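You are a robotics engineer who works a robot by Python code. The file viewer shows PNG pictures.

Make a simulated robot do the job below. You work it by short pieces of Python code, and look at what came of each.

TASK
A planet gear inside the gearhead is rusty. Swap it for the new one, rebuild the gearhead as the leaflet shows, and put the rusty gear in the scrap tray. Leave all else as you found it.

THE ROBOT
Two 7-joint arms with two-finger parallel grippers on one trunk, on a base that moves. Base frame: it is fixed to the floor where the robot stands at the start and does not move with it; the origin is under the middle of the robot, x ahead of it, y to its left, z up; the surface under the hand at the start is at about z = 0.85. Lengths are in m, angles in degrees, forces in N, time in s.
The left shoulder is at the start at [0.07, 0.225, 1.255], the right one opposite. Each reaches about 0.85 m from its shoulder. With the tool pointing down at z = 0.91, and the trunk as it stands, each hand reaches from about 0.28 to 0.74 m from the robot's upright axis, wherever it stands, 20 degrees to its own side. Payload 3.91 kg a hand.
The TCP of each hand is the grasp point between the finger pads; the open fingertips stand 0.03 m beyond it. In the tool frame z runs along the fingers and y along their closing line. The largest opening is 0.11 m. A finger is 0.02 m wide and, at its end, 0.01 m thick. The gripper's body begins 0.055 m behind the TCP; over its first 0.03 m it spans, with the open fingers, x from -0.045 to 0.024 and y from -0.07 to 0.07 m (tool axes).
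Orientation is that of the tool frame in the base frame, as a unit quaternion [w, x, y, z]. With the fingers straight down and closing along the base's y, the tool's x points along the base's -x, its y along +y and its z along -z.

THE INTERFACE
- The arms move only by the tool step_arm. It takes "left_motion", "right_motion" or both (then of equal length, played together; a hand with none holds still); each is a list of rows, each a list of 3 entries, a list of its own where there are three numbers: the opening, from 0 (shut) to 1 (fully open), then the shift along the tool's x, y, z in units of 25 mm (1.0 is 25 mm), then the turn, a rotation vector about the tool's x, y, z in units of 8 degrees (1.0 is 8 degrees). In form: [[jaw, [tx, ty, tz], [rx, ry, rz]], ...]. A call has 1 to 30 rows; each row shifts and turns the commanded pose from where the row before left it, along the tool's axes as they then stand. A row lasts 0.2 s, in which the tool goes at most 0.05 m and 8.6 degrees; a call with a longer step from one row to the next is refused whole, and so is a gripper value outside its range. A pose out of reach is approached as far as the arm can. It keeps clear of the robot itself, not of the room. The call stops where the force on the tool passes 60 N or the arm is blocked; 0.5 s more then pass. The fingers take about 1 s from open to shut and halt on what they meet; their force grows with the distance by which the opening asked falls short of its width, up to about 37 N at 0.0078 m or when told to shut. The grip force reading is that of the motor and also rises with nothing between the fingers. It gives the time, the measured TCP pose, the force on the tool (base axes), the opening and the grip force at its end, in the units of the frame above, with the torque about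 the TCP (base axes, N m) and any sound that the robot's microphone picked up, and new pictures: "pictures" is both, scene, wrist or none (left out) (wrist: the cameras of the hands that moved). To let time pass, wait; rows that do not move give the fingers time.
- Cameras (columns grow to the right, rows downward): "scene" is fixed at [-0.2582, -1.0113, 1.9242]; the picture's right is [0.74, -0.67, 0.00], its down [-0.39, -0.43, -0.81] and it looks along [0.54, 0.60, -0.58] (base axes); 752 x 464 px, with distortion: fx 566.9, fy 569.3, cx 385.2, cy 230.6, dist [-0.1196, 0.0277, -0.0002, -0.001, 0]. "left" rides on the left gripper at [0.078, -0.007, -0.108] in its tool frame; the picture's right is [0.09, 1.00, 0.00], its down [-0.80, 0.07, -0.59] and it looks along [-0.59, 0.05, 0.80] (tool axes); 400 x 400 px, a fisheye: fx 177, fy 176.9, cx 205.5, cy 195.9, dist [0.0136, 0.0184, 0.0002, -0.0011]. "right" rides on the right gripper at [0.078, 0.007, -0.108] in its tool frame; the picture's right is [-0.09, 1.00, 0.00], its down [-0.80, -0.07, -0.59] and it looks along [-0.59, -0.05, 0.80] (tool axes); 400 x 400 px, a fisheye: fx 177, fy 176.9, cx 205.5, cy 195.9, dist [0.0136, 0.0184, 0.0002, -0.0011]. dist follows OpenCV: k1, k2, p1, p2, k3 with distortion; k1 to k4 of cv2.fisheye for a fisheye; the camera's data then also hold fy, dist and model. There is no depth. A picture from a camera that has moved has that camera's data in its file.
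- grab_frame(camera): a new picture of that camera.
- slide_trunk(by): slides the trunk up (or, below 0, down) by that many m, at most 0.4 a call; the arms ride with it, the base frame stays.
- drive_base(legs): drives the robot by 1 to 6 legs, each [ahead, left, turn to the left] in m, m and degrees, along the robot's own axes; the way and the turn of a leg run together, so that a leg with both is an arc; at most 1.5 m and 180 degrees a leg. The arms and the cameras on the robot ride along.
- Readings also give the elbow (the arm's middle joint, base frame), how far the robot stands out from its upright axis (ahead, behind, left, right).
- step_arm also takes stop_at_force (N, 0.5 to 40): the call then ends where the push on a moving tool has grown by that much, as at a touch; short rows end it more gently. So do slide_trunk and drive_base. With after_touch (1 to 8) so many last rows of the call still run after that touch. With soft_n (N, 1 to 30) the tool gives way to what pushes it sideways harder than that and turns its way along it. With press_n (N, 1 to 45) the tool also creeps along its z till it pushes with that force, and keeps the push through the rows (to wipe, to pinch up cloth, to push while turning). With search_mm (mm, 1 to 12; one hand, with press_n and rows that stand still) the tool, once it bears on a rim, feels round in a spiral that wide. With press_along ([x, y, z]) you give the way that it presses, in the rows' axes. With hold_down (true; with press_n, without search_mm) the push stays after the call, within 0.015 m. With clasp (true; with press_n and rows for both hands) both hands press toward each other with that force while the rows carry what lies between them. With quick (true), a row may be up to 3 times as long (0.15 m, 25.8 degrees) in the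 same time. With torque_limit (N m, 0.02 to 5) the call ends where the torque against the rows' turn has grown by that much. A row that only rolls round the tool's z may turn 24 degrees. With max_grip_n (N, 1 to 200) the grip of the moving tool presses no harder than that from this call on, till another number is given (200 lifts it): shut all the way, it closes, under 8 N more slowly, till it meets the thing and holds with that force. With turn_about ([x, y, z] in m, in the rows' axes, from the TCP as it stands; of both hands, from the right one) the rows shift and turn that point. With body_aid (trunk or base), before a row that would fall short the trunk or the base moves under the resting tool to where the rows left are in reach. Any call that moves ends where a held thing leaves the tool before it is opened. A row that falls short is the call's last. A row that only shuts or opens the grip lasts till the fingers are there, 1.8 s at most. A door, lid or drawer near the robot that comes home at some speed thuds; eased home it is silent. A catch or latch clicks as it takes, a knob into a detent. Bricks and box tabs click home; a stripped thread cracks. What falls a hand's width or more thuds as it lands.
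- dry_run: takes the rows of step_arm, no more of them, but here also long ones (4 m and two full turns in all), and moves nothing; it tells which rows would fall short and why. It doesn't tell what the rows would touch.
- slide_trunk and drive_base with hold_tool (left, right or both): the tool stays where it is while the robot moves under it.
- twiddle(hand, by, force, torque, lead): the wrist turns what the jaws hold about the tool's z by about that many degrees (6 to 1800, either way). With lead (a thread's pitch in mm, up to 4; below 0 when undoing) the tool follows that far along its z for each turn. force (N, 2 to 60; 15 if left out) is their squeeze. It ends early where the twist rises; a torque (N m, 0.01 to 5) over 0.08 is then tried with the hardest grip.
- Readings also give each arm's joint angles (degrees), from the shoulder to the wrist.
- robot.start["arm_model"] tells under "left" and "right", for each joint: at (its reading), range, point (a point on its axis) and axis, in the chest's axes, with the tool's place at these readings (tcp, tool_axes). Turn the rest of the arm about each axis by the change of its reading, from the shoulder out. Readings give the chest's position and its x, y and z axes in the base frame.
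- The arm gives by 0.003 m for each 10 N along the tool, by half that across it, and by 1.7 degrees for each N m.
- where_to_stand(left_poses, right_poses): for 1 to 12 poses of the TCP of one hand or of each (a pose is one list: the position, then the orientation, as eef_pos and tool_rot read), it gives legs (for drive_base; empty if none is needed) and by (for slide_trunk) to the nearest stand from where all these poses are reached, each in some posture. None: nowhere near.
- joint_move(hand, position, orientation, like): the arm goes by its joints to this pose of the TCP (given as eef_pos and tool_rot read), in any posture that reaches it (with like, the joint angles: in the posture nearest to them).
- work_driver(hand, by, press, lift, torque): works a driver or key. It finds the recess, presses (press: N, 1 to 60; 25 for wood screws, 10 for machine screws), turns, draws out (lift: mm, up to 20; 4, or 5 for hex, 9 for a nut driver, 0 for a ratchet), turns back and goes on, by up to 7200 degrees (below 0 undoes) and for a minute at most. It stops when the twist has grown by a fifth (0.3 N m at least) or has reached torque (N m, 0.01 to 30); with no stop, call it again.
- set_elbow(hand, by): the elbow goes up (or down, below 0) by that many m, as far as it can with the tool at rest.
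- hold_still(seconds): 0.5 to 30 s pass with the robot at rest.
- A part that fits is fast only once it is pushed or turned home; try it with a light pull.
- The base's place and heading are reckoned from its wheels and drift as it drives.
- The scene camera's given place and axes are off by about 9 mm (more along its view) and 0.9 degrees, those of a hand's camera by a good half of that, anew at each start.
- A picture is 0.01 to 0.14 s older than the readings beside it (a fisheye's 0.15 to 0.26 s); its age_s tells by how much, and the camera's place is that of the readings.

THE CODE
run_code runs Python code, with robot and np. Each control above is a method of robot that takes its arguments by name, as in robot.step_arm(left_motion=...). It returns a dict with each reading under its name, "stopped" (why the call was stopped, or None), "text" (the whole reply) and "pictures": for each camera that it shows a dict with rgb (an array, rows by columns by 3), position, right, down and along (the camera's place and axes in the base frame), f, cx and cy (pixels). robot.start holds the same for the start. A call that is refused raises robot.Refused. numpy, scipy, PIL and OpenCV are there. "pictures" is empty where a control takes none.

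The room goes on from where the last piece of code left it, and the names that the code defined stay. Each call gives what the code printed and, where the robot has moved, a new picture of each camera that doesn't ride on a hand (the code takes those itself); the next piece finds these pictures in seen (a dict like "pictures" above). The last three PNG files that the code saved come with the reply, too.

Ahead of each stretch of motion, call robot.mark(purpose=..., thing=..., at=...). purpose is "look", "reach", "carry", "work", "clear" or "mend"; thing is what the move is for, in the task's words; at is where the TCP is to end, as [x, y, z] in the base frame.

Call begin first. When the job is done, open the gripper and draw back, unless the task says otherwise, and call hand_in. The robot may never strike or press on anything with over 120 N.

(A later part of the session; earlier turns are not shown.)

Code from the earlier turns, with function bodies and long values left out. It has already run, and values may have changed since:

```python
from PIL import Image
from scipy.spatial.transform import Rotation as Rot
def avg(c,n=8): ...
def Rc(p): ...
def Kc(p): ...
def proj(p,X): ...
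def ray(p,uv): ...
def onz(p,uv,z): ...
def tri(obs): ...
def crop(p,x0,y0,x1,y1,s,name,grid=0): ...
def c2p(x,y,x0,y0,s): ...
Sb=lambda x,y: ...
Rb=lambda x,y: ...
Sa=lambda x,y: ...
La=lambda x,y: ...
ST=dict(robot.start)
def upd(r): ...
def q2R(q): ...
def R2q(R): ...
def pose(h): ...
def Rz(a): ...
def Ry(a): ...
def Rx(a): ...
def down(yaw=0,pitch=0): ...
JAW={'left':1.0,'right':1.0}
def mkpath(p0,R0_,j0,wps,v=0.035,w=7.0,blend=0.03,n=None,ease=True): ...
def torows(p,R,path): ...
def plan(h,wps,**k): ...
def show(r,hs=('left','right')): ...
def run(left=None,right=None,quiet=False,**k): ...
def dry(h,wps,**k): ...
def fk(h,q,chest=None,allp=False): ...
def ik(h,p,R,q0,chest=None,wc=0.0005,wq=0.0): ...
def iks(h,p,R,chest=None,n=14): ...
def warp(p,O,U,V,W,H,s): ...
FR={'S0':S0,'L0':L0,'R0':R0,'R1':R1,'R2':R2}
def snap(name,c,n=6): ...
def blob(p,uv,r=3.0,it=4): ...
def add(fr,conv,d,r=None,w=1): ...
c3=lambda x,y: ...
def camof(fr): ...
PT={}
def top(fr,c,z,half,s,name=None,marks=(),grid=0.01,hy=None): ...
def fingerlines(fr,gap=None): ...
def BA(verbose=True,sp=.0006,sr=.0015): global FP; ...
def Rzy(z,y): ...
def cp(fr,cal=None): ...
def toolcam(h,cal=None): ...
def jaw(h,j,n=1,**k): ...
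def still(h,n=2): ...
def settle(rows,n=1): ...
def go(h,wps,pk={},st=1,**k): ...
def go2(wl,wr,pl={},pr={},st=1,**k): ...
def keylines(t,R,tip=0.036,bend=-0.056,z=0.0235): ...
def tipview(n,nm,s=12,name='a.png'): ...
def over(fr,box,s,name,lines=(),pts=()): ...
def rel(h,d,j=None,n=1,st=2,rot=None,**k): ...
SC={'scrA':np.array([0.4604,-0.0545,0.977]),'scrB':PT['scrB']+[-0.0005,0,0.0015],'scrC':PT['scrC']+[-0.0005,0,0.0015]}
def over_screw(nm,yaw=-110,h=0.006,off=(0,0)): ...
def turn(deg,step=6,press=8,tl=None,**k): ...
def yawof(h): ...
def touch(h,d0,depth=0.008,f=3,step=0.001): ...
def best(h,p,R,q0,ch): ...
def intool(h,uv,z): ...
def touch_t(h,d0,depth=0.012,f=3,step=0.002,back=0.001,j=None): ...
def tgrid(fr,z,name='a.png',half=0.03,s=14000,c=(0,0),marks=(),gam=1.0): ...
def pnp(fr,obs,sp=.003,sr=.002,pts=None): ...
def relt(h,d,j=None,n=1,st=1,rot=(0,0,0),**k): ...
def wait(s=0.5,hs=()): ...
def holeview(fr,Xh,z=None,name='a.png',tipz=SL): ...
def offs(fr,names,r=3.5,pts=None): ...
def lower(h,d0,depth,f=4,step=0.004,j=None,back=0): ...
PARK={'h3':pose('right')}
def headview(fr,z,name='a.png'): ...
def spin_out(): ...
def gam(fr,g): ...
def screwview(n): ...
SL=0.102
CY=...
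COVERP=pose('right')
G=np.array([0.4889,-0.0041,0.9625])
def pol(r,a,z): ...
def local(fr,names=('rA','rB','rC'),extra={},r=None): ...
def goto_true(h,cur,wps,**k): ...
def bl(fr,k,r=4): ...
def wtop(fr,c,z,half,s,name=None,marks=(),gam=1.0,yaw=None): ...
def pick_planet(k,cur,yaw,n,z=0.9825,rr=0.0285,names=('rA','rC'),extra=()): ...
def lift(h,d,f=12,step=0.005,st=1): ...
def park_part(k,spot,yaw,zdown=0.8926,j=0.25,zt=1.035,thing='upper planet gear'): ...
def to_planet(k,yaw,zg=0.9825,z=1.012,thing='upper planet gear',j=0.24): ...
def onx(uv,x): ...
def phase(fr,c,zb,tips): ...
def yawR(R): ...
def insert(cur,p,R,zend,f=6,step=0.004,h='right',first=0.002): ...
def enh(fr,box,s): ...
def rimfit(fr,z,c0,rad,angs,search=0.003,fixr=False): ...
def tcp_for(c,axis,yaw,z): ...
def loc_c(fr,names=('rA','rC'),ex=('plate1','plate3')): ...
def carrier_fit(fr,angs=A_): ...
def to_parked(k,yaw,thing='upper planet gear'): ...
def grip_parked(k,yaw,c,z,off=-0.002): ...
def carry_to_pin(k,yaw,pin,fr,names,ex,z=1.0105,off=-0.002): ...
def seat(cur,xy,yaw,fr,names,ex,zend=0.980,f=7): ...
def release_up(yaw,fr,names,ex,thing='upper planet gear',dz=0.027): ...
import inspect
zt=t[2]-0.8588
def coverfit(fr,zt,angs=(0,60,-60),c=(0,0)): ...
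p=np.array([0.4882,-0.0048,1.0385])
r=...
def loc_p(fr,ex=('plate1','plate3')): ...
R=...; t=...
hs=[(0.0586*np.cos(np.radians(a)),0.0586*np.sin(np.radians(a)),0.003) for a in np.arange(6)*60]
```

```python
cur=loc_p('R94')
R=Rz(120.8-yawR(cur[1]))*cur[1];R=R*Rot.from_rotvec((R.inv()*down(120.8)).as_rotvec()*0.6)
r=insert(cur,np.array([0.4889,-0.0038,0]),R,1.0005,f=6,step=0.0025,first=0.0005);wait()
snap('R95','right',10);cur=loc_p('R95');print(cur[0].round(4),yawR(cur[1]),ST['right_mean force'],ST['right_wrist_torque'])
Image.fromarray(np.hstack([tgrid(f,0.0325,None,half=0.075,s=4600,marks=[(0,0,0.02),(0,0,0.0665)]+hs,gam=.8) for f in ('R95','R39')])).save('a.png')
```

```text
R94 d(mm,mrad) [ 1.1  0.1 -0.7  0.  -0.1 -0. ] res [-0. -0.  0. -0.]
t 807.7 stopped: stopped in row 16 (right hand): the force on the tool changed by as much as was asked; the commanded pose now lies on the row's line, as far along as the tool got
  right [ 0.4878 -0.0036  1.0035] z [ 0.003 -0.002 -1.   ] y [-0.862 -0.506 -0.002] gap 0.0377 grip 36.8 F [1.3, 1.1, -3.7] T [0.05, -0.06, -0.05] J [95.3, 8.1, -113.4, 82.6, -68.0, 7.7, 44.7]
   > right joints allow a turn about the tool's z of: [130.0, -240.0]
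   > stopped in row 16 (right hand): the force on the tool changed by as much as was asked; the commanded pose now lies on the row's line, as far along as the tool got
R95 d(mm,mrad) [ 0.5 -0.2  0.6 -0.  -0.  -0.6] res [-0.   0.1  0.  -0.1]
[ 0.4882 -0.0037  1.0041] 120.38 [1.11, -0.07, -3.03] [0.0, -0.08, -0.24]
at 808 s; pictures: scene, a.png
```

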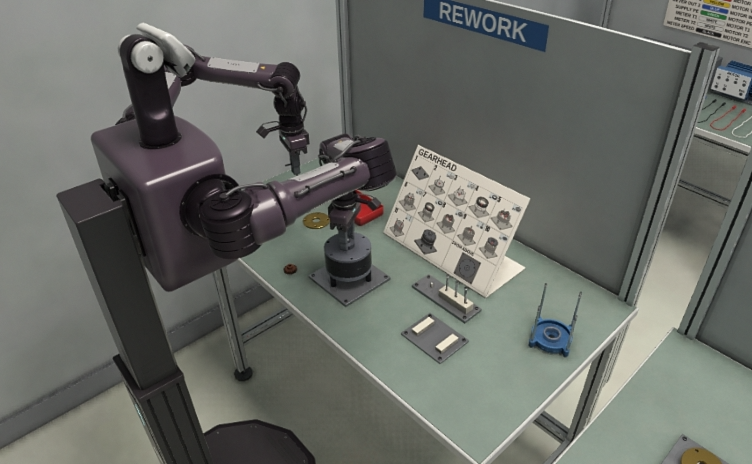

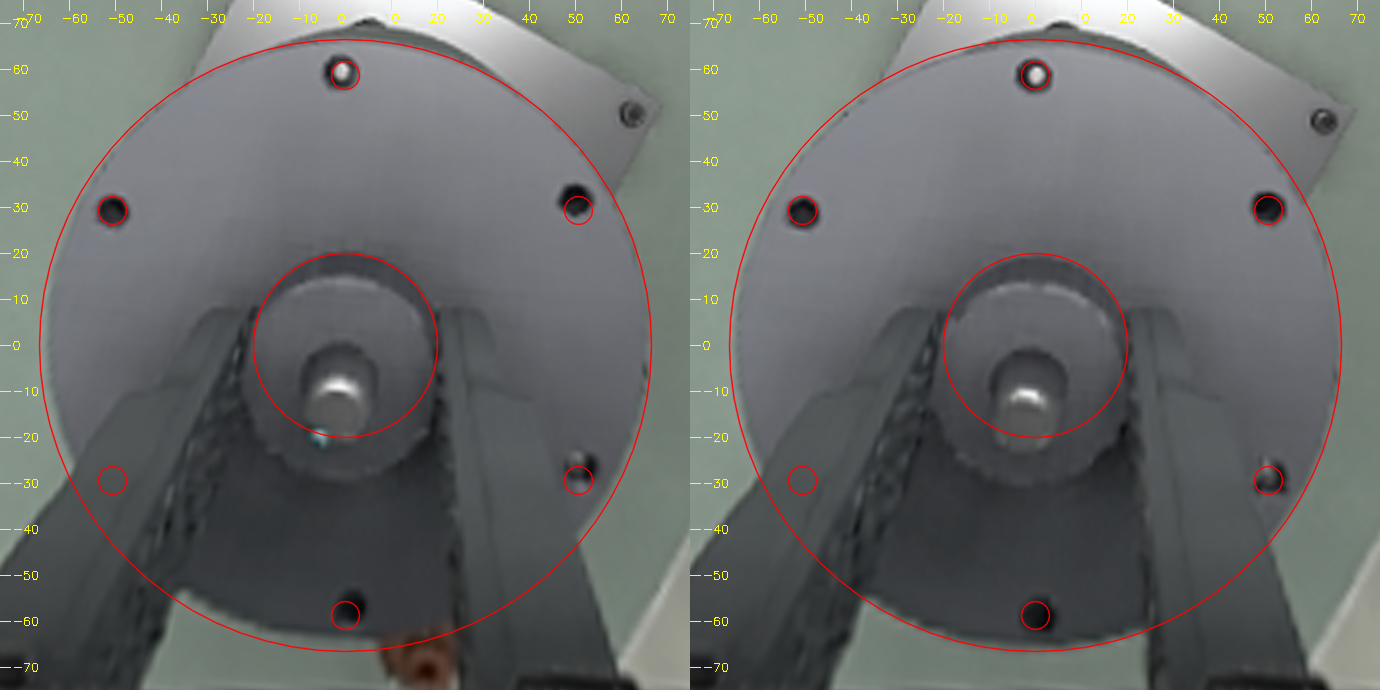

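```python
t,R=pose('right')
robot.mark(purpose='clear',thing='cover',at=[t[0],t[1],1.03])
r=jaw('right',0.46,quiet=True)
r=go('right',[(t+[0,0,0.026],R,0.46)],pk=dict(v=0.018),st=0,quiet=True);wait()
snap('R96','right',12)
for fr in ('R96','R38'):
    FR[fr]['true']=loc_p(fr);print(FR[fr]['true'][0].round(4))
mk_=[tuple(PT[k][:2])+(0.003,) for k in ('scrA','scrB','scrC','pinA','pinB','pinC')]
Image.fromarray(np.hstack([wtop(fr,G,0.971,0.075,4600,gam=.8,marks=mk_) for fr in ('R96','R38')])).save('a.png')
print({k:(np.round(v[0],4).tolist(),yawR(v[1])) for k,v in PARK.items()}); print(SC, SL)
for k,v in FR.items():
    if k[0]=='R' and 'tcp' in v and k[1:].isdigit() and 20<=int(k[1:])<=38: print(k,v['tcp'][0].round(4),yawR(v['tcp'][1]),v['gap'])
```

```text
R96 d(mm,mrad) [ 1.2 -0.1 -1.6  0.  -0.1  0.1] res [-0. -0.  0.  0.]
[ 0.4884 -0.0051  1.029 ]
R38 d(mm,mrad) [ 1.2 -0.6 -0.5 -0.  -0.1  0.1] res [-0. -0. -0.  0.]
[ 0.4908 -0.0058  1.0248]
{'h3': ([0.637, -0.3188, 0.9596], 179.89), 'h2': ([0.6367, -0.2858, 0.9635], 179.77), 'h1': ([0.6353, -0.2484, 0.9623], 180.0)}
{'scrA': array([ 0.4604, -0.0545,  0.977 ]), 'scrB': array([0.45780257, 0.04513552, 0.97708426]), 'scrC': array([ 0.54711184, -0.00256429,  0.97690233])} 0.102
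R20 [ 0.5298 -0.2351  1.0704] 0.34 0.0273
R21 [ 0.5295 -0.2351  1.0705] 0.34 0.0273
R22 [ 0.4595 -0.0565  1.011 ] 90.08 0.0206
R23 [ 0.4606 -0.0571  1.0014] 90.08 0.0206
R24 [ 0.4593 -0.0552  1.0047] -28.85 0.0165
R25 [ 0.4609 -0.0534  1.0108] -28.13 0.0087
R26 [ 0.4604 -0.0545  1.0975] -119.74 0.0087
R27 [ 0.6377 -0.3202  0.994 ] 179.89 0.0087
R28 [ 0.5485 -0.0042  1.0112] 149.73 0.0186
R29 [ 0.5465 -0.0035  1.0017] 149.73 0.0175
R30 [ 0.5469 -0.0028  1.0153] -27.9 0.0077
R31 [ 0.5471 -0.0012  1.0957] -114.75 0.0077
R32 [ 0.6367 -0.2877  0.9949] -179.89 0.0077
R33 [0.4573 0.0442 1.0094] 130.05 0.0186
R34 [0.4571 0.0455 1.0014] 130.1 0.0178
R35 [0.4571 0.0463 1.0123] -8.49 0.0083
R36 [0.4576 0.044  1.1098] -104.79 0.0083
R37 [ 0.6311 -0.2479  0.9972] 180.0 0.0083
R38 [ 0.4896 -0.0052  1.0253] 121.18 0.0557
at 811 s; pictures: scene, a.png
```

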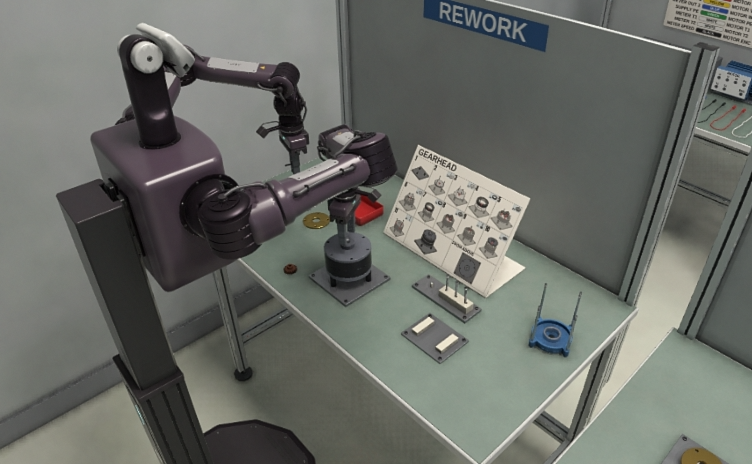

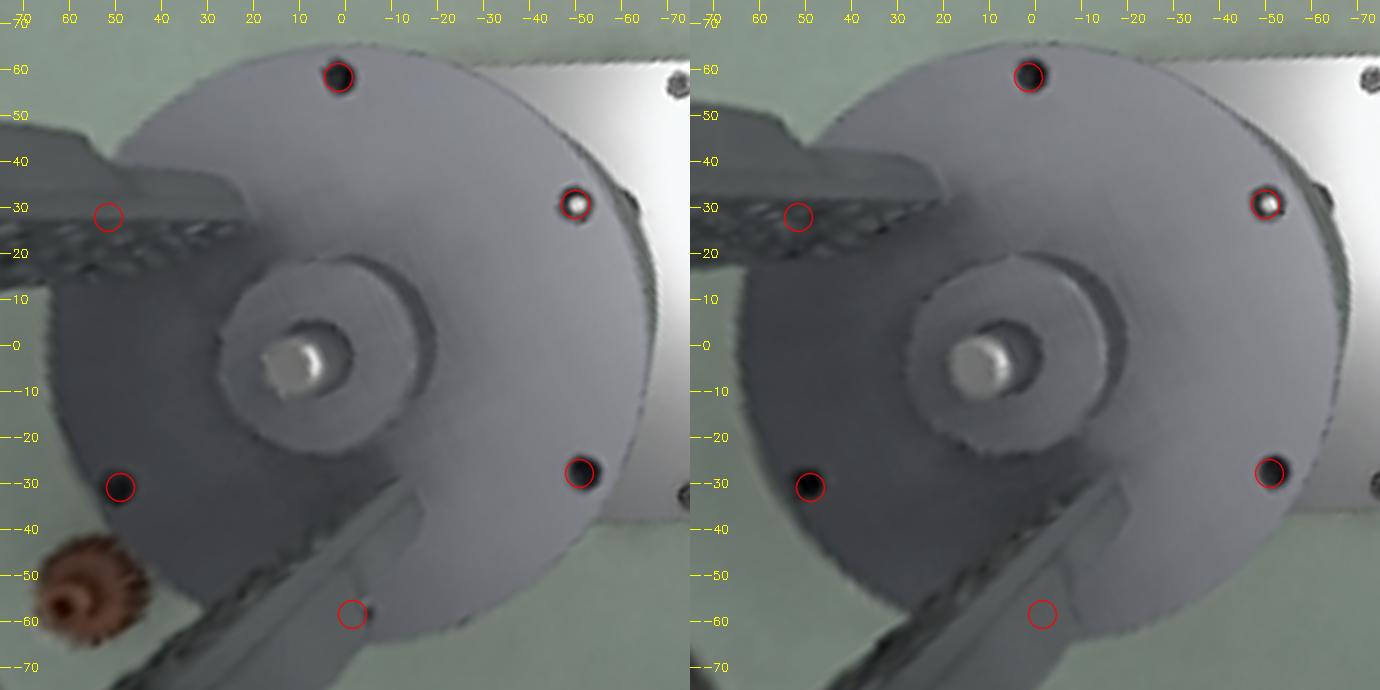

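```python
def to_screw(hk,fr,z=0.9725):
    t,R=pose('right');p=np.r_[PT[hk][:2],z]
    robot.mark(purpose='reach',thing='long screw',at=[p[0],p[1],0.9605])
    wps=[]
    if t[2]<1.025: wps.append(([t[0],t[1],1.045],R,0.17))
    wps+=[([p[0]-0.006,p[1]+0.008,1.035],down(180),0.17),(p,down(180),0.17)]
    r=go('right',wps,pk=dict(blend=0.03),st=0);wait()
    snap(fr,'right',12);t,R=pose('right')
    a=tgrid(fr,t[2]-0.935,None,half=0.015,s=20000,marks=[(0,0),(0,0,0.00425)],gam=.7)
    b=tgrid(fr,t[2]-0.8835,None,half=0.015,s=20000,marks=[(0,0),(0,0,0.0025)],gam=.7)
    Image.fromarray(np.hstack([a,b])).save('a.png')
to_screw('h1','R97')
Image.fromarray(FR['R97']['rgb'][:260,60:340]).resize((1120,1040),Image.BICUBIC).save('b.png')
```

```text
t 814.9 stopped: None
  right [ 0.6361 -0.2504  0.9717] z [ 0.01   0.002 -1.   ] y [ 0.    -1.    -0.002] gap 0.0191 grip 0.1 F [-0.5, 0.2, 1.0] T [0.04, -0.04, -0.03] J [90.7, 18.5, -126.2, 46.1, -62.1, 24.3, -56.3]
   > right joints allow a turn about the tool's z of: [260.0, -130.0]
at 815 s; pictures: scene, a.png, b.png
```

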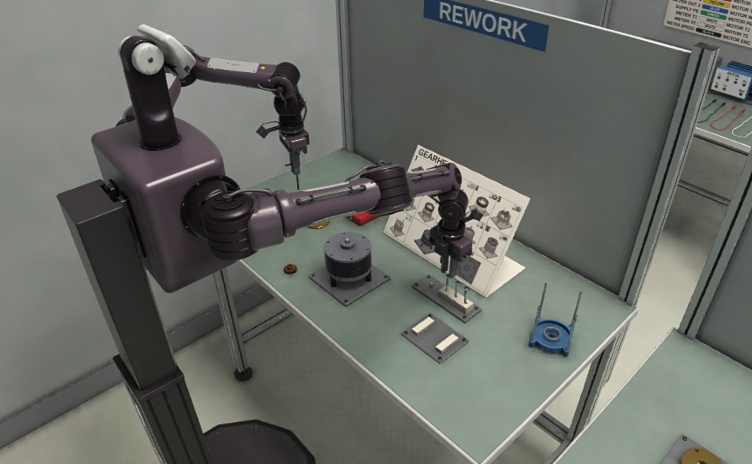

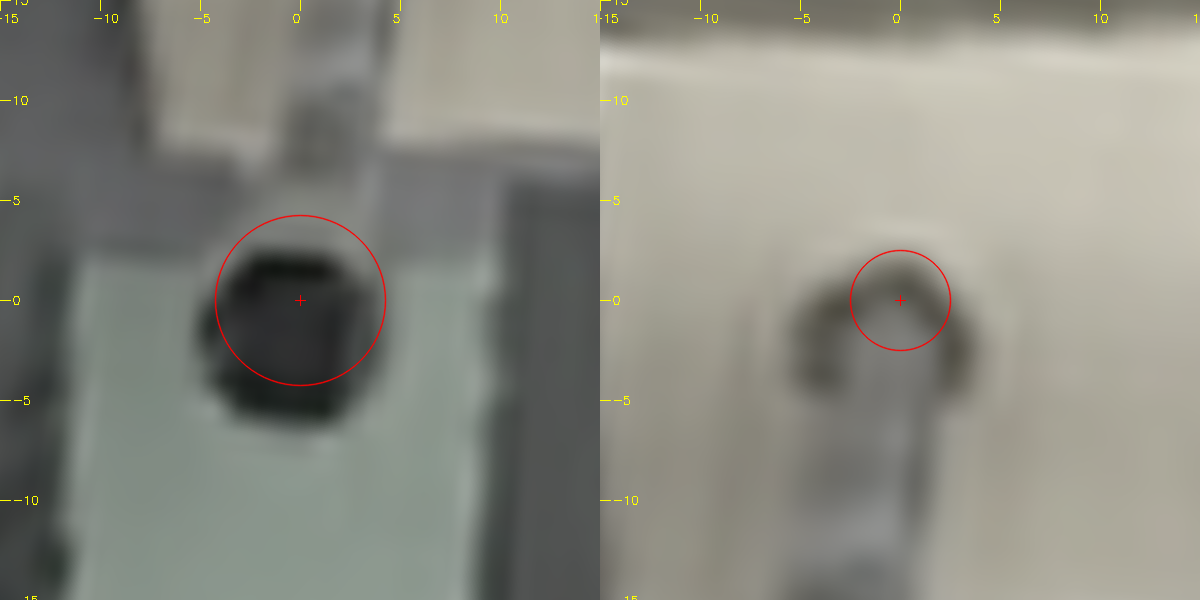

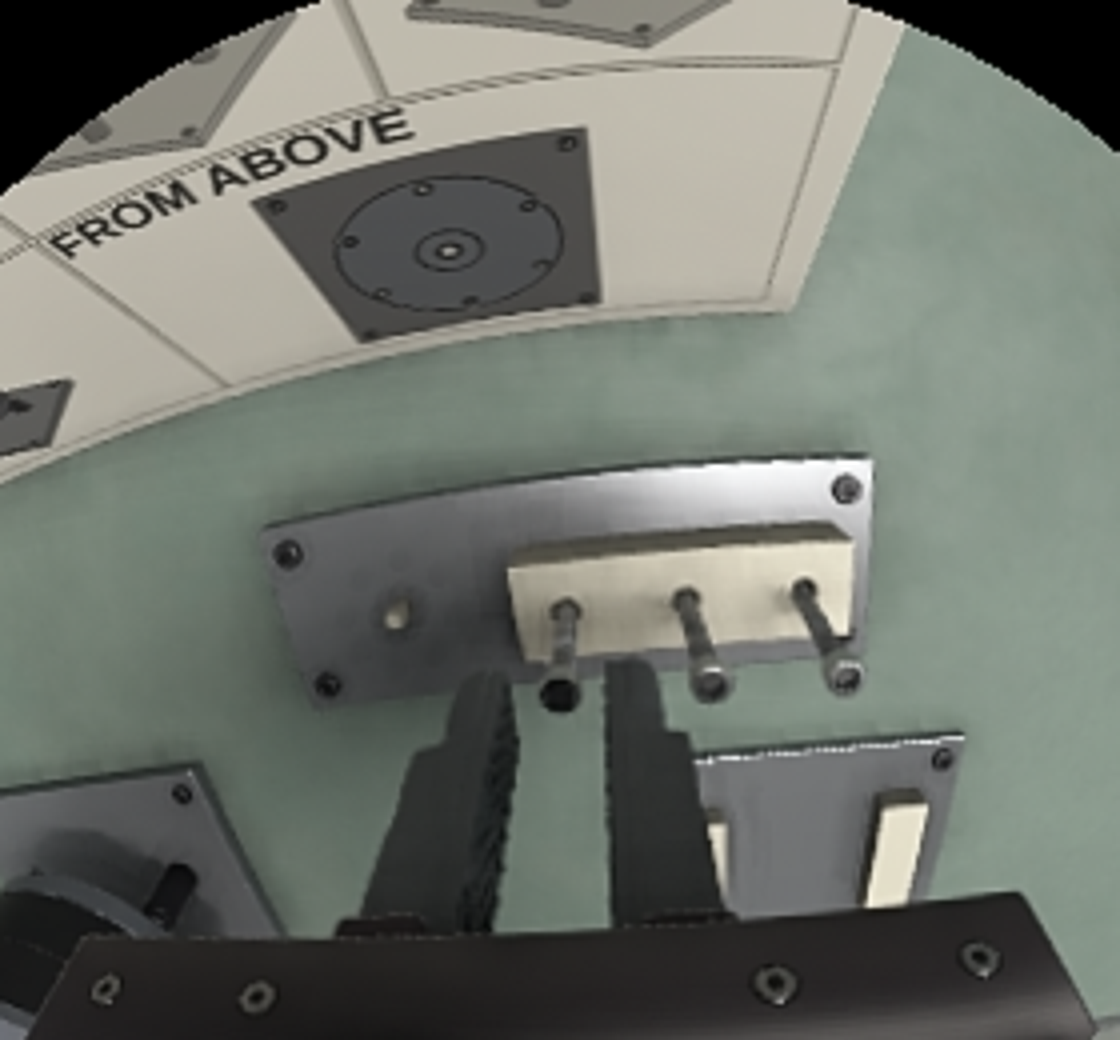

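```python
def grip_screw(c,fr,ztop=0.935):
    t,R=pose('right');zt=t[2]-ztop
    relt('right',[c[0],c[1],zt-0.0255],n=2,st=0,quiet=True)
    r=jaw('right',0,max_grip_n=25,quiet=True);print('gap',ST['right_finger_gap'],pose('right')[0],ST['right_ft_force'])
    snap(fr,'right',12)
    Image.fromarray(np.vstack([np.hstack([tgrid(f,z,None,half=0.015,s=15000,marks=[(0,0),(0,0,rr)],gam=.7) for f in (fr,'R37','R32')]) for z,rr in ((0.0255,0.00425),(0.077,0.0025))])).save('a.png')
grip_screw((-0.0017,-0.0004),'R98')
```

```text
gap 0.0086 [ 0.6351 -0.2498  0.9603] [-0.4, 0.3, 0.2]
at 818 s; pictures: scene, a.png
```

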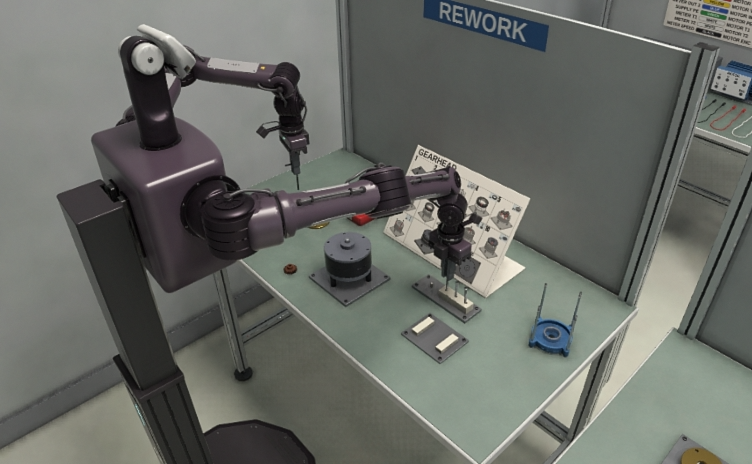

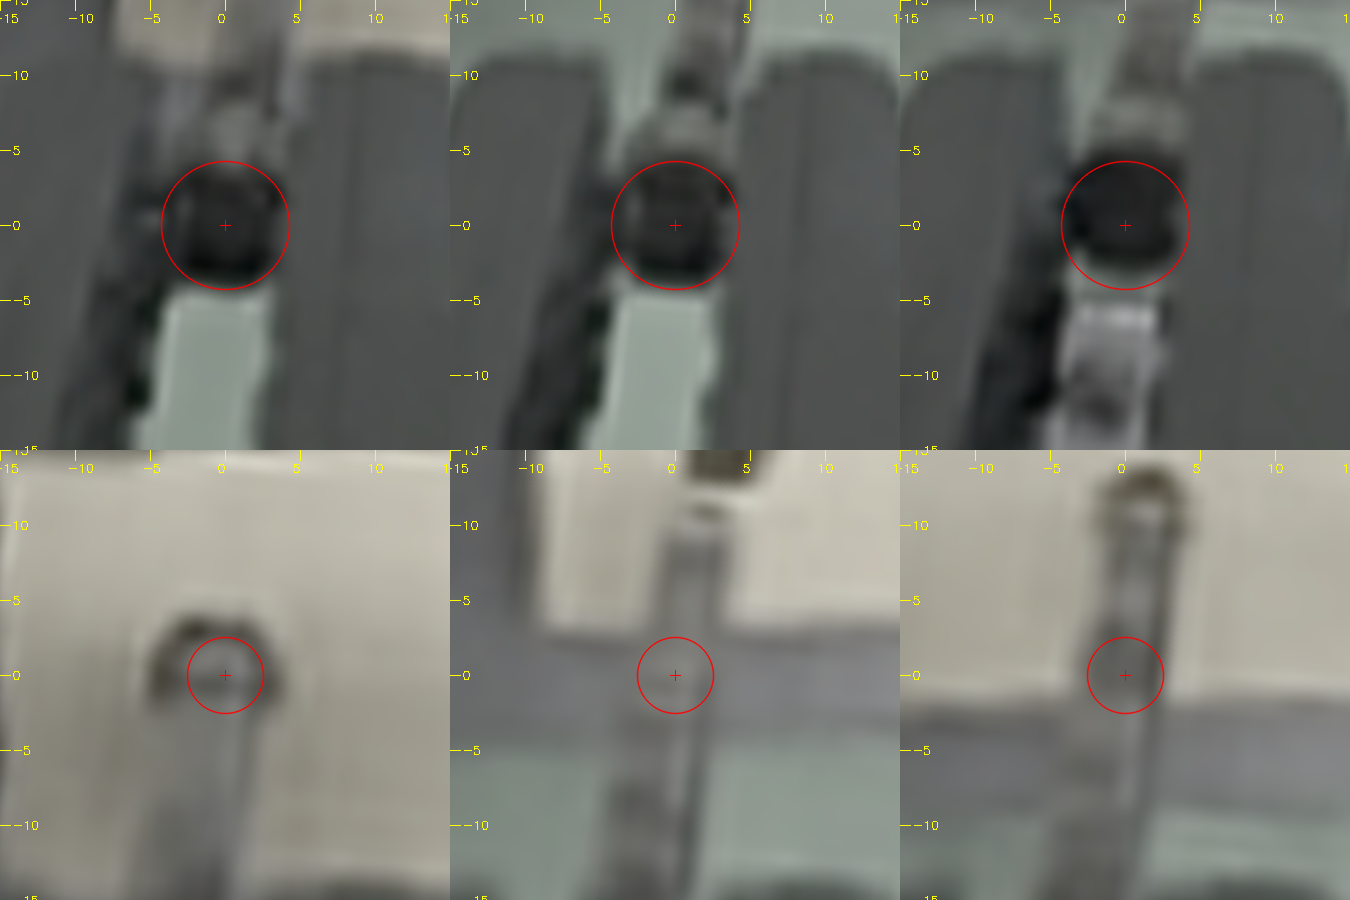

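```python
HOLE={'scrA':np.array([0.4607,-0.0552,0.9715]),'scrB':np.array([0.4581,0.0454,0.9715]),'scrC':np.array([0.5474,-0.0027,0.9715])}
def carry_screw(nm,fr,zt=1.112,gap=0.006):
    t,R=pose('right');H=HOLE[nm];p=H+[-0.0008,0,0.1005+gap]
    robot.mark(purpose='carry',thing='long screw',at=[H[0],H[1],1.006])
    r=go('right',[(t-R.apply([0,0,0.03]),R,0)],pk=dict(v=0.015,ease=False),st=0,quiet=True,) if False else None
    r=go('right',[(t-R.apply([0,0,0.05]),R,0),([t[0]-0.02,t[1]+0.02,zt],down(180),0),([p[0],p[1],zt],down(180),0),(p,down(180),0)],pk=dict(blend=0.02,v=0.035),st=0);wait()
    snap(fr,'right',14);holeview2(fr,nm)
def holeview2(fr,nm,name='a.png'):
    t,R=FR[fr]['tcp'];zt=R.inv().apply(HOLE[nm]-t);print('hole in tool (by readings)',(zt*1000).round(1))
    a=tgrid(fr,zt[2],None,half=0.015,s=20000,marks=[(0,0),(0,0,0.0035)],gam=.8);b=tgrid(fr,0.1005,None,half=0.015,s=20000,marks=[(0,0,0.0025)],gam=.8)
    Image.fromarray(np.hstack([a,b])).save(name)
carry_screw('scrB','R99')
Image.fromarray(FR['R99']['rgb'][40:240,100:300]).resize((1000,1000),Image.BICUBIC).save('b.png')
```

```text
t 821.9 stopped: None
  right [0.4588 0.0451 1.0774] z [ 0.004  0.    -1.   ] y [ 0. -1.  0.] gap 0.0086 grip 19.7 F [0.3, -0.8, 0.1] T [0.0, 0.01, 0.01] J [107.0, 2.0, -112.5, 88.1, -68.6, 17.3, -4.0]
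   > right joints allow a turn about the tool's z of: [180.0, -190.0]
hole in tool (by readings) [-1.00e+00 -1.00e-01  1.06e+02]
at 822 s; pictures: scene, a.png, b.png
```

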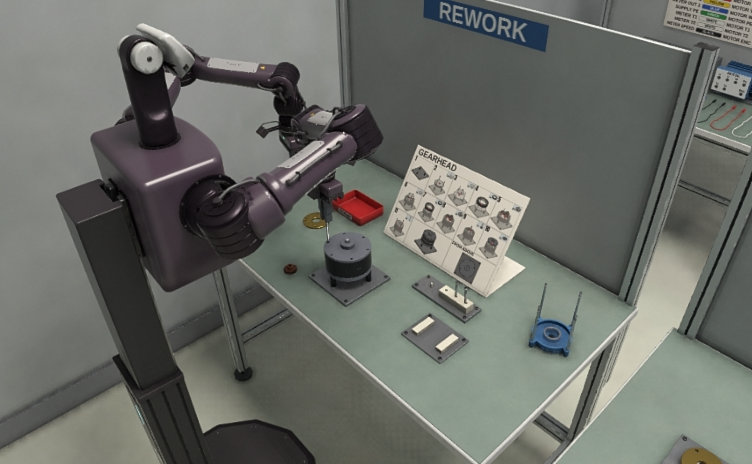

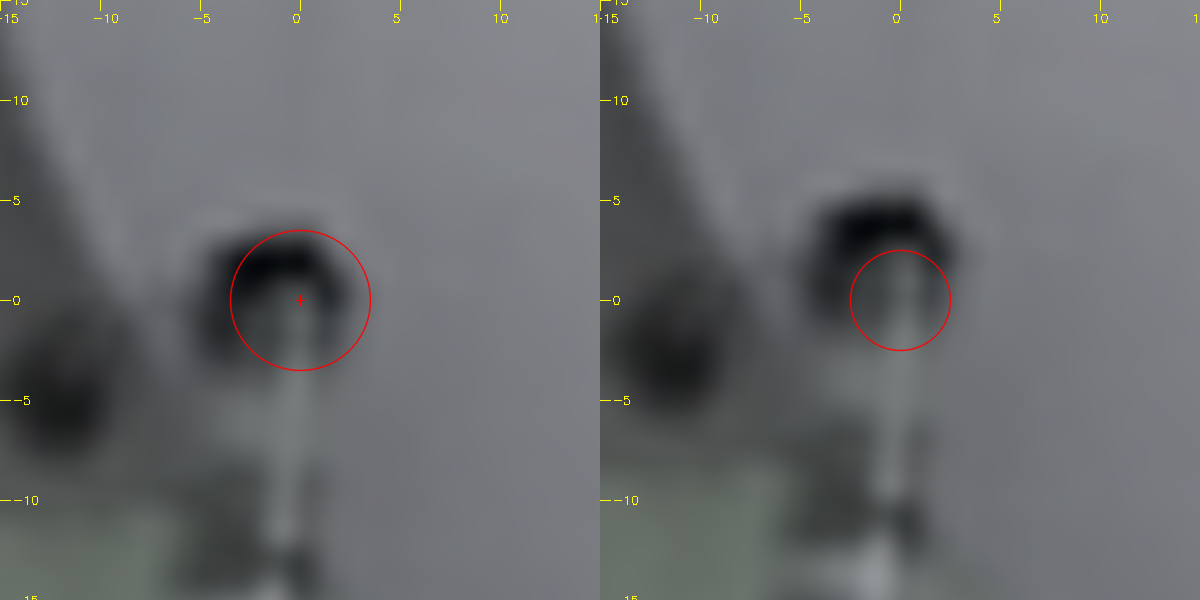

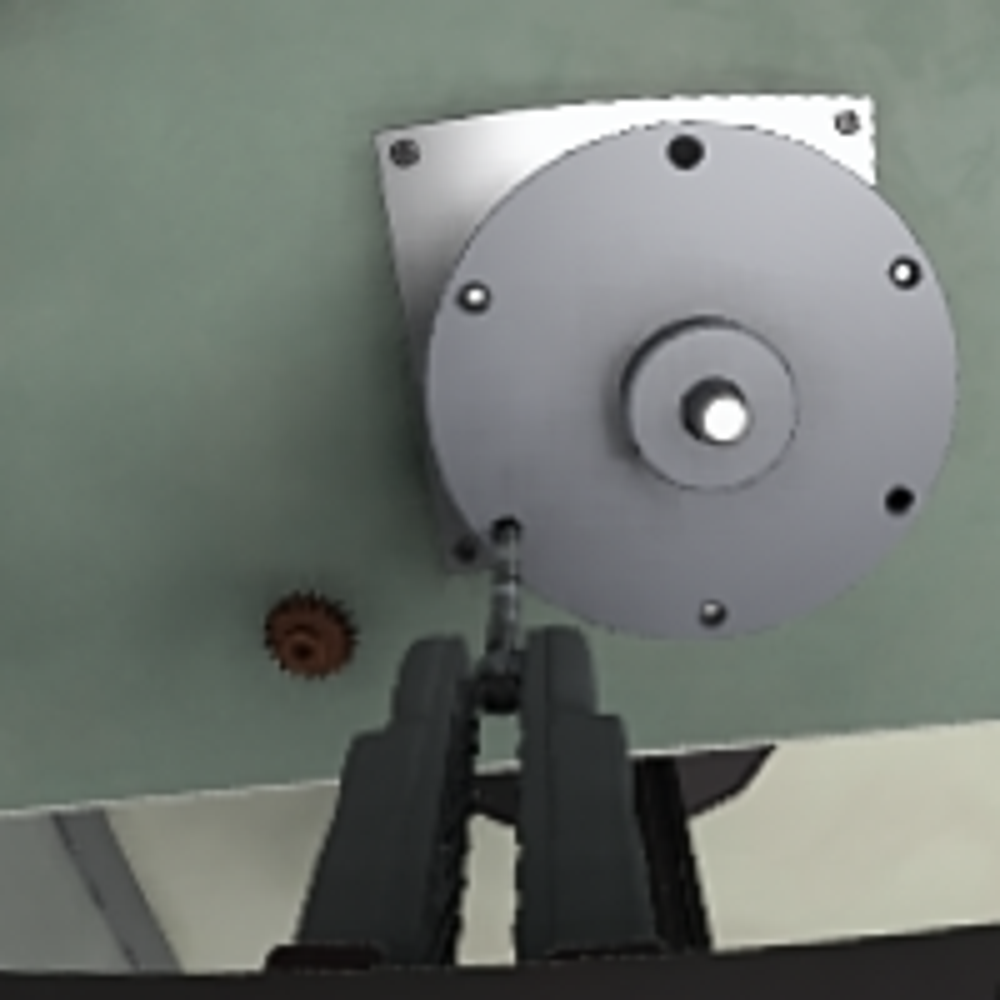

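```python
def feed(d,fr,f=4):
    t,R=pose('right')
    r=lower('right',[d[0],d[1],0.001],t[2]-0.001-1.0025,f=f,step=0.005)
    wait();snap(fr,'right',10);print(pose('right')[0],ST['right_mean force'],ST['right_finger_gap'])
    Image.fromarray(np.hstack([tgrid(fr,0.0255,None,half=0.02,s=15000,marks=[(0,0),(0,0,0.00425)],gam=.7),np.array(Image.fromarray(FR[fr]['rgb'][90:240,125:275]).resize((600,600),Image.BICUBIC))])).save('a.png')
    return r
r=feed((-0.0006,-0.0008),'R100')
```

```text
t 826.4 stopped: stopped in row 16 (right hand): the force on the tool changed by as much as was asked; the commanded pose now lies on the row's line, as far along as the tool got
  right [0.4566 0.0463 1.0062] z [ 0.004 -0.    -1.   ] y [-0.002 -1.    -0.   ] gap 0.0086 grip 19.0 F [-0.3, 1.6, -1.2] T [0.03, 0.01, -0.01] J [99.1, -0.3, -117.1, 84.0, -63.7, 11.3, -5.1]
   > right joints allow a turn about the tool's z of: [190.0, -190.0]
   > stopped in row 16 (right hand): the force on the tool changed by as much as was asked; the commanded pose now lies on the row's line, as far along as the tool got
[0.4566 0.0463 1.0062] [0.31, 0.76, -0.59] 0.0086
at 827 s; pictures: scene, a.png
```

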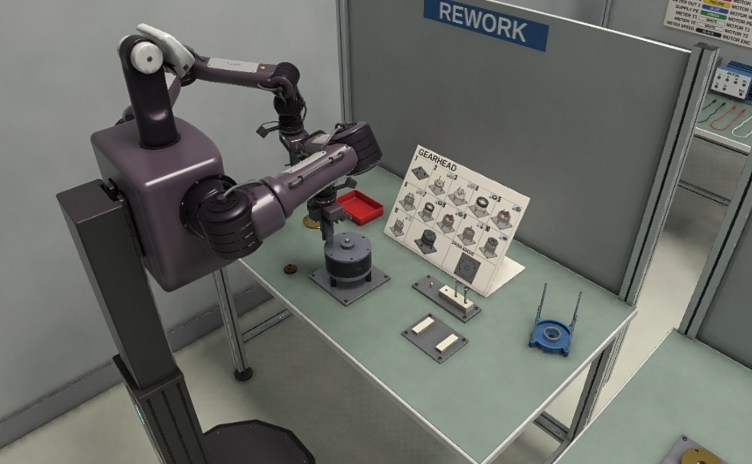

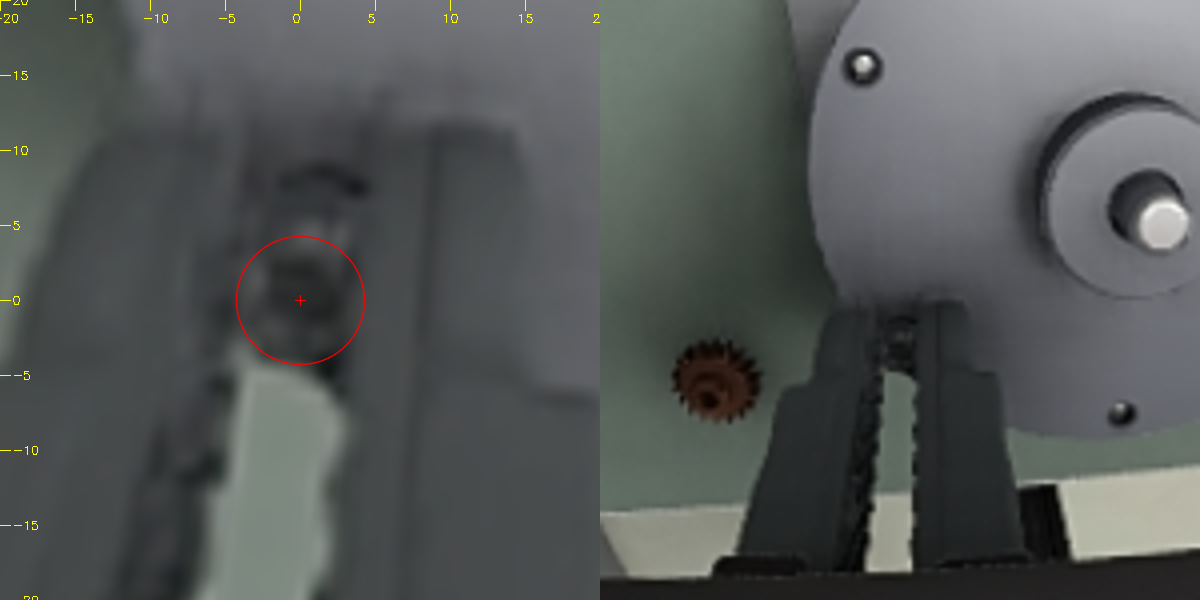

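```python
robot.mark(purpose='work',thing='long screw',at=[0.458,0.0454,1.002])
r=upd(robot.twiddle(hand='right',by=1800,lead=0.8,force=15));show(r,['right']);print(r['text'])
snap('R101','right',10);print(yawof('right'))
Image.fromarray(np.hstack([tgrid('R101',0.0255,None,half=0.02,s=15000,marks=[(0,0),(0,0,0.00425)],gam=.7),np.array(Image.fromarray(FR['R101']['rgb'][90:240,125:275]).resize((600,600),Image.BICUBIC))])).save('a.png')
```

```text
t 893.2 stopped: None
  right [0.4576 0.0463 1.0043] z [-0.01   0.003 -1.   ] y [-0.148  0.989  0.005] gap 0.0156 grip 0.1 F [0.1, 0.4, -0.6] T [0.03, -0.01, 0.02] J [79.9, 3.9, -93.2, 76.8, -83.8, -8.7, 154.1]
   > left_mean force: [-0.03, 0.21, -0.1]
   > right_mean force: [-0.38, 0.29, -0.37]
   > fingers rolled: 1250.0
   > strokes: 8
time: 893.2
left_eef_pos: [0.5006, 0.251, 1.1185]
left_tool_rot: [-0.001, 0.125, 0.992, 0.002]
left_ft_force: [-0.4, -1.3, -0.4]
left_mean force: [-0.03, 0.21, -0.1]
left_wrist_torque: [-0.01, 0.0, 0.02]
left_finger_gap: 0.0044
left_gripper_force: 37.0
left_joint angles: [111.2, 46.7, -113.9, 98.3, -80.0, 12.5, 125.2]
left_elbow: [0.2794, 0.4311, 1.4321]
right_eef_pos: [0.4576, 0.0463, 1.0043]
right_tool_rot: [-0.005, -0.074, 0.997, 0.002]
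right_ft_force: [0.1, 0.4, -0.6]
right_mean force: [-0.38, 0.29, -0.37]
right_wrist_torque: [0.03, -0.01, 0.02]
right_finger_gap: 0.0156
right_gripper_force: 0.1
right_joint angles: [79.9, 3.9, -93.2, 76.8, -83.8, -8.7, 154.1]
right_elbow: [0.3644, -0.2249, 1.3044]
trunk travel left (down, up): [-0.848, 0.092]
robot x, y, heading: [0.0027, -0.0001, -0.2]
stands out: [0.553, 0.265, 0.51, 0.287]
chest position: [0.005, 0.0019, 1.3585]
chest axes: [[1.0, 0.0, -0.0046], [0.0, 1.0, -0.0014], [0.0046, 0.0014, 1.0]]
fingers rolled: 1250.0
strokes: 8
8.5
at 893 s; pictures: scene, a.png
```

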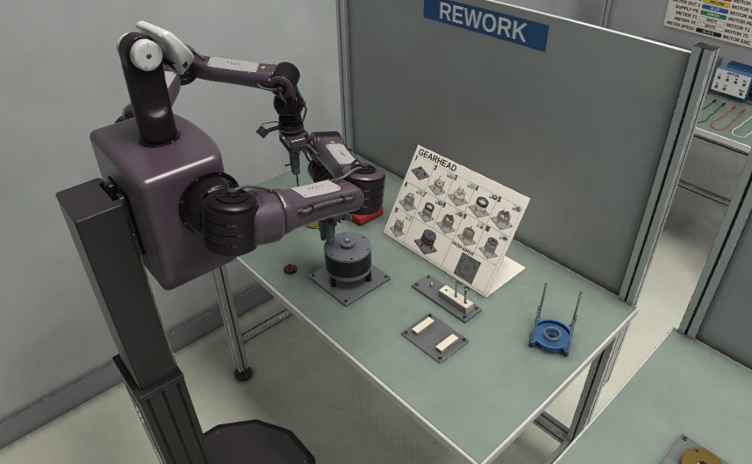

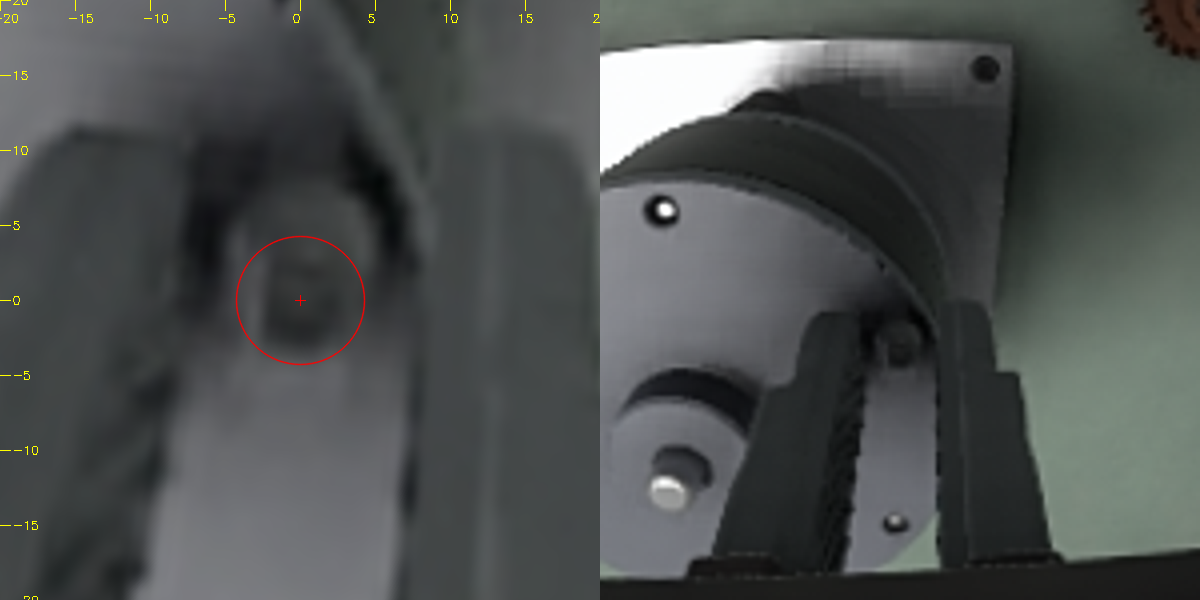

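```python
def twin(fr,by=1800,**k):
    r=upd(robot.twiddle(hand='right',by=by,lead=0.8,force=15,**k));show(r,['right']);JAW['right']=ST['right_finger_gap']/0.11
    snap(fr,'right',10);print(yawof('right'))
    Image.fromarray(np.hstack([tgrid(fr,0.0255,None,half=0.02,s=15000,marks=[(0,0),(0,0,0.00425)],gam=.7),np.array(Image.fromarray(FR[fr]['rgb'][90:240,125:275]).resize((600,600),Image.BICUBIC))])).save('a.png')
    return r
r=twin('R102',1100)
```

```text
t 950.1 stopped: it turns too hard, or the strokes slip, at about 0.14 N m
  right [0.4582 0.046  1.0039] z [-0.006 -0.002 -1.   ] y [-0.146 -0.989  0.002] gap 0.0144 grip 0.1 F [0.6, -0.5, -0.1] T [0.02, -0.03, -0.02] J [88.6, 2.5, -105.3, 79.4, -74.7, 1.5, -4.3]
   > left_mean force: [0.0, 0.12, -0.15]
   > right_mean force: [0.2, 0.5, -0.14]
   > fingers rolled: 544.0
   > strokes: 7
   > stopped: it turns too hard, or the strokes slip, at about 0.14 N m
171.6
at 950 s; pictures: scene, a.png
```

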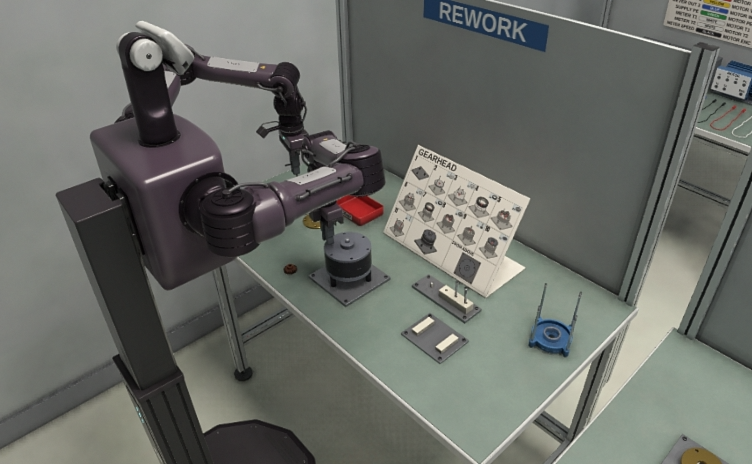

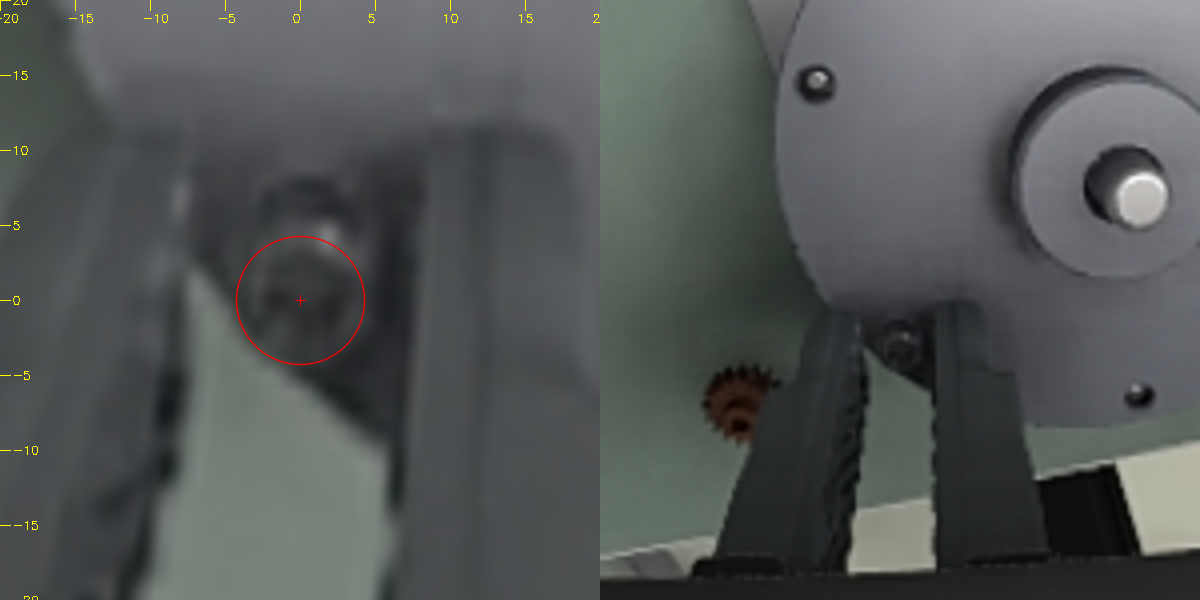

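```python
to_screw('h2','R103')
```

```text
t 954.2 stopped: None
  right [ 0.6385 -0.2848  0.9716] z [ 0.002  0.002 -1.   ] y [ 0.002 -1.    -0.002] gap 0.0188 grip 0.0 F [0.2, 0.2, -0.5] T [0.0, 0.0, 0.0] J [88.3, 20.6, -123.6, 41.5, -64.0, 23.6, -63.1]
   > right joints allow a turn about the tool's z of: [270.0, -120.0]
at 955 s; pictures: scene, a.png
```

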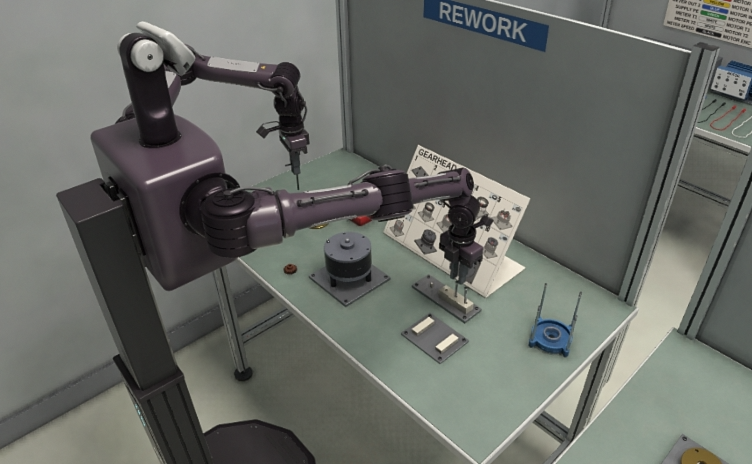

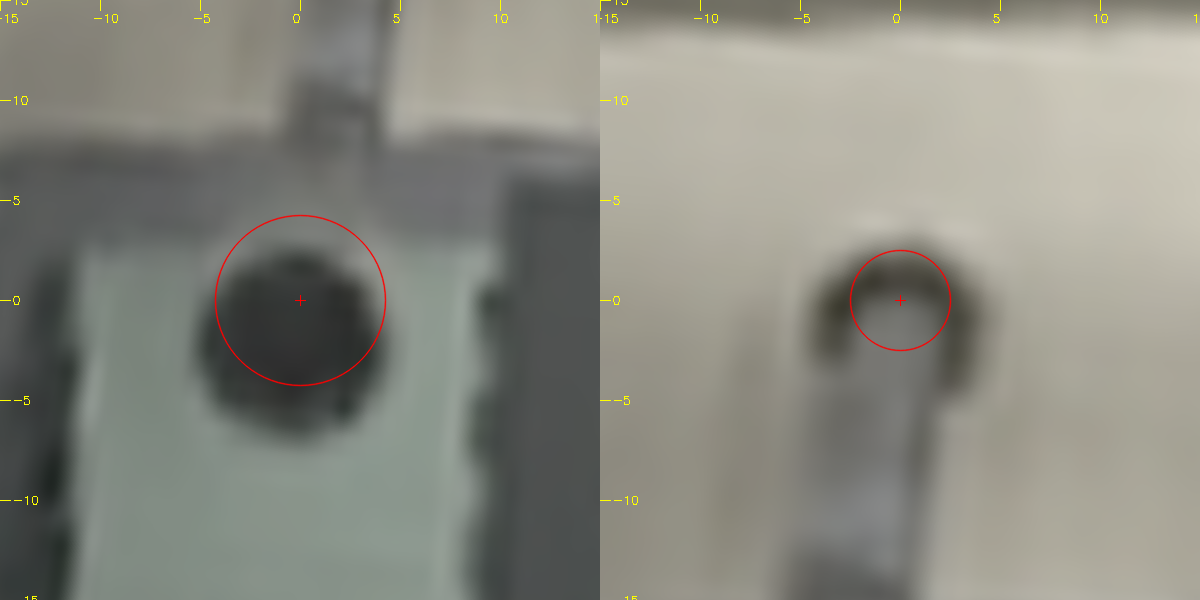

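```python
grip_screw((-0.0019,-0.0004),'R104')
Image.open('a.png').save('c.png')
assert 0.007<ST['right_finger_gap']<0.0095
carry_screw('scrC','R105',zt=1.10)
Image.fromarray(FR['R105']['rgb'][40:240,100:300]).resize((1000,1000),Image.BICUBIC).save('b.png')
```

```text
gap 0.0083 [ 0.6352 -0.2834  0.96  ] [0.9, -0.8, 0.0]
t 960.3 stopped: None
  right [ 0.546  -0.0034  1.0781] z [-0.002  0.002 -1.   ] y [ 0.002 -1.    -0.002] gap 0.0083 grip 24.1 F [0.5, 0.0, 0.0] T [-0.03, 0.04, -0.01] J [104.1, 2.9, -116.7, 70.5, -69.7, 21.6, -21.9]
   > right joints allow a turn about the tool's z of: [200.0, -170.0]
hole in tool (by readings) [  2.2   0.5 106.9]
at 961 s; pictures: scene, c.png, a.png, b.png
```

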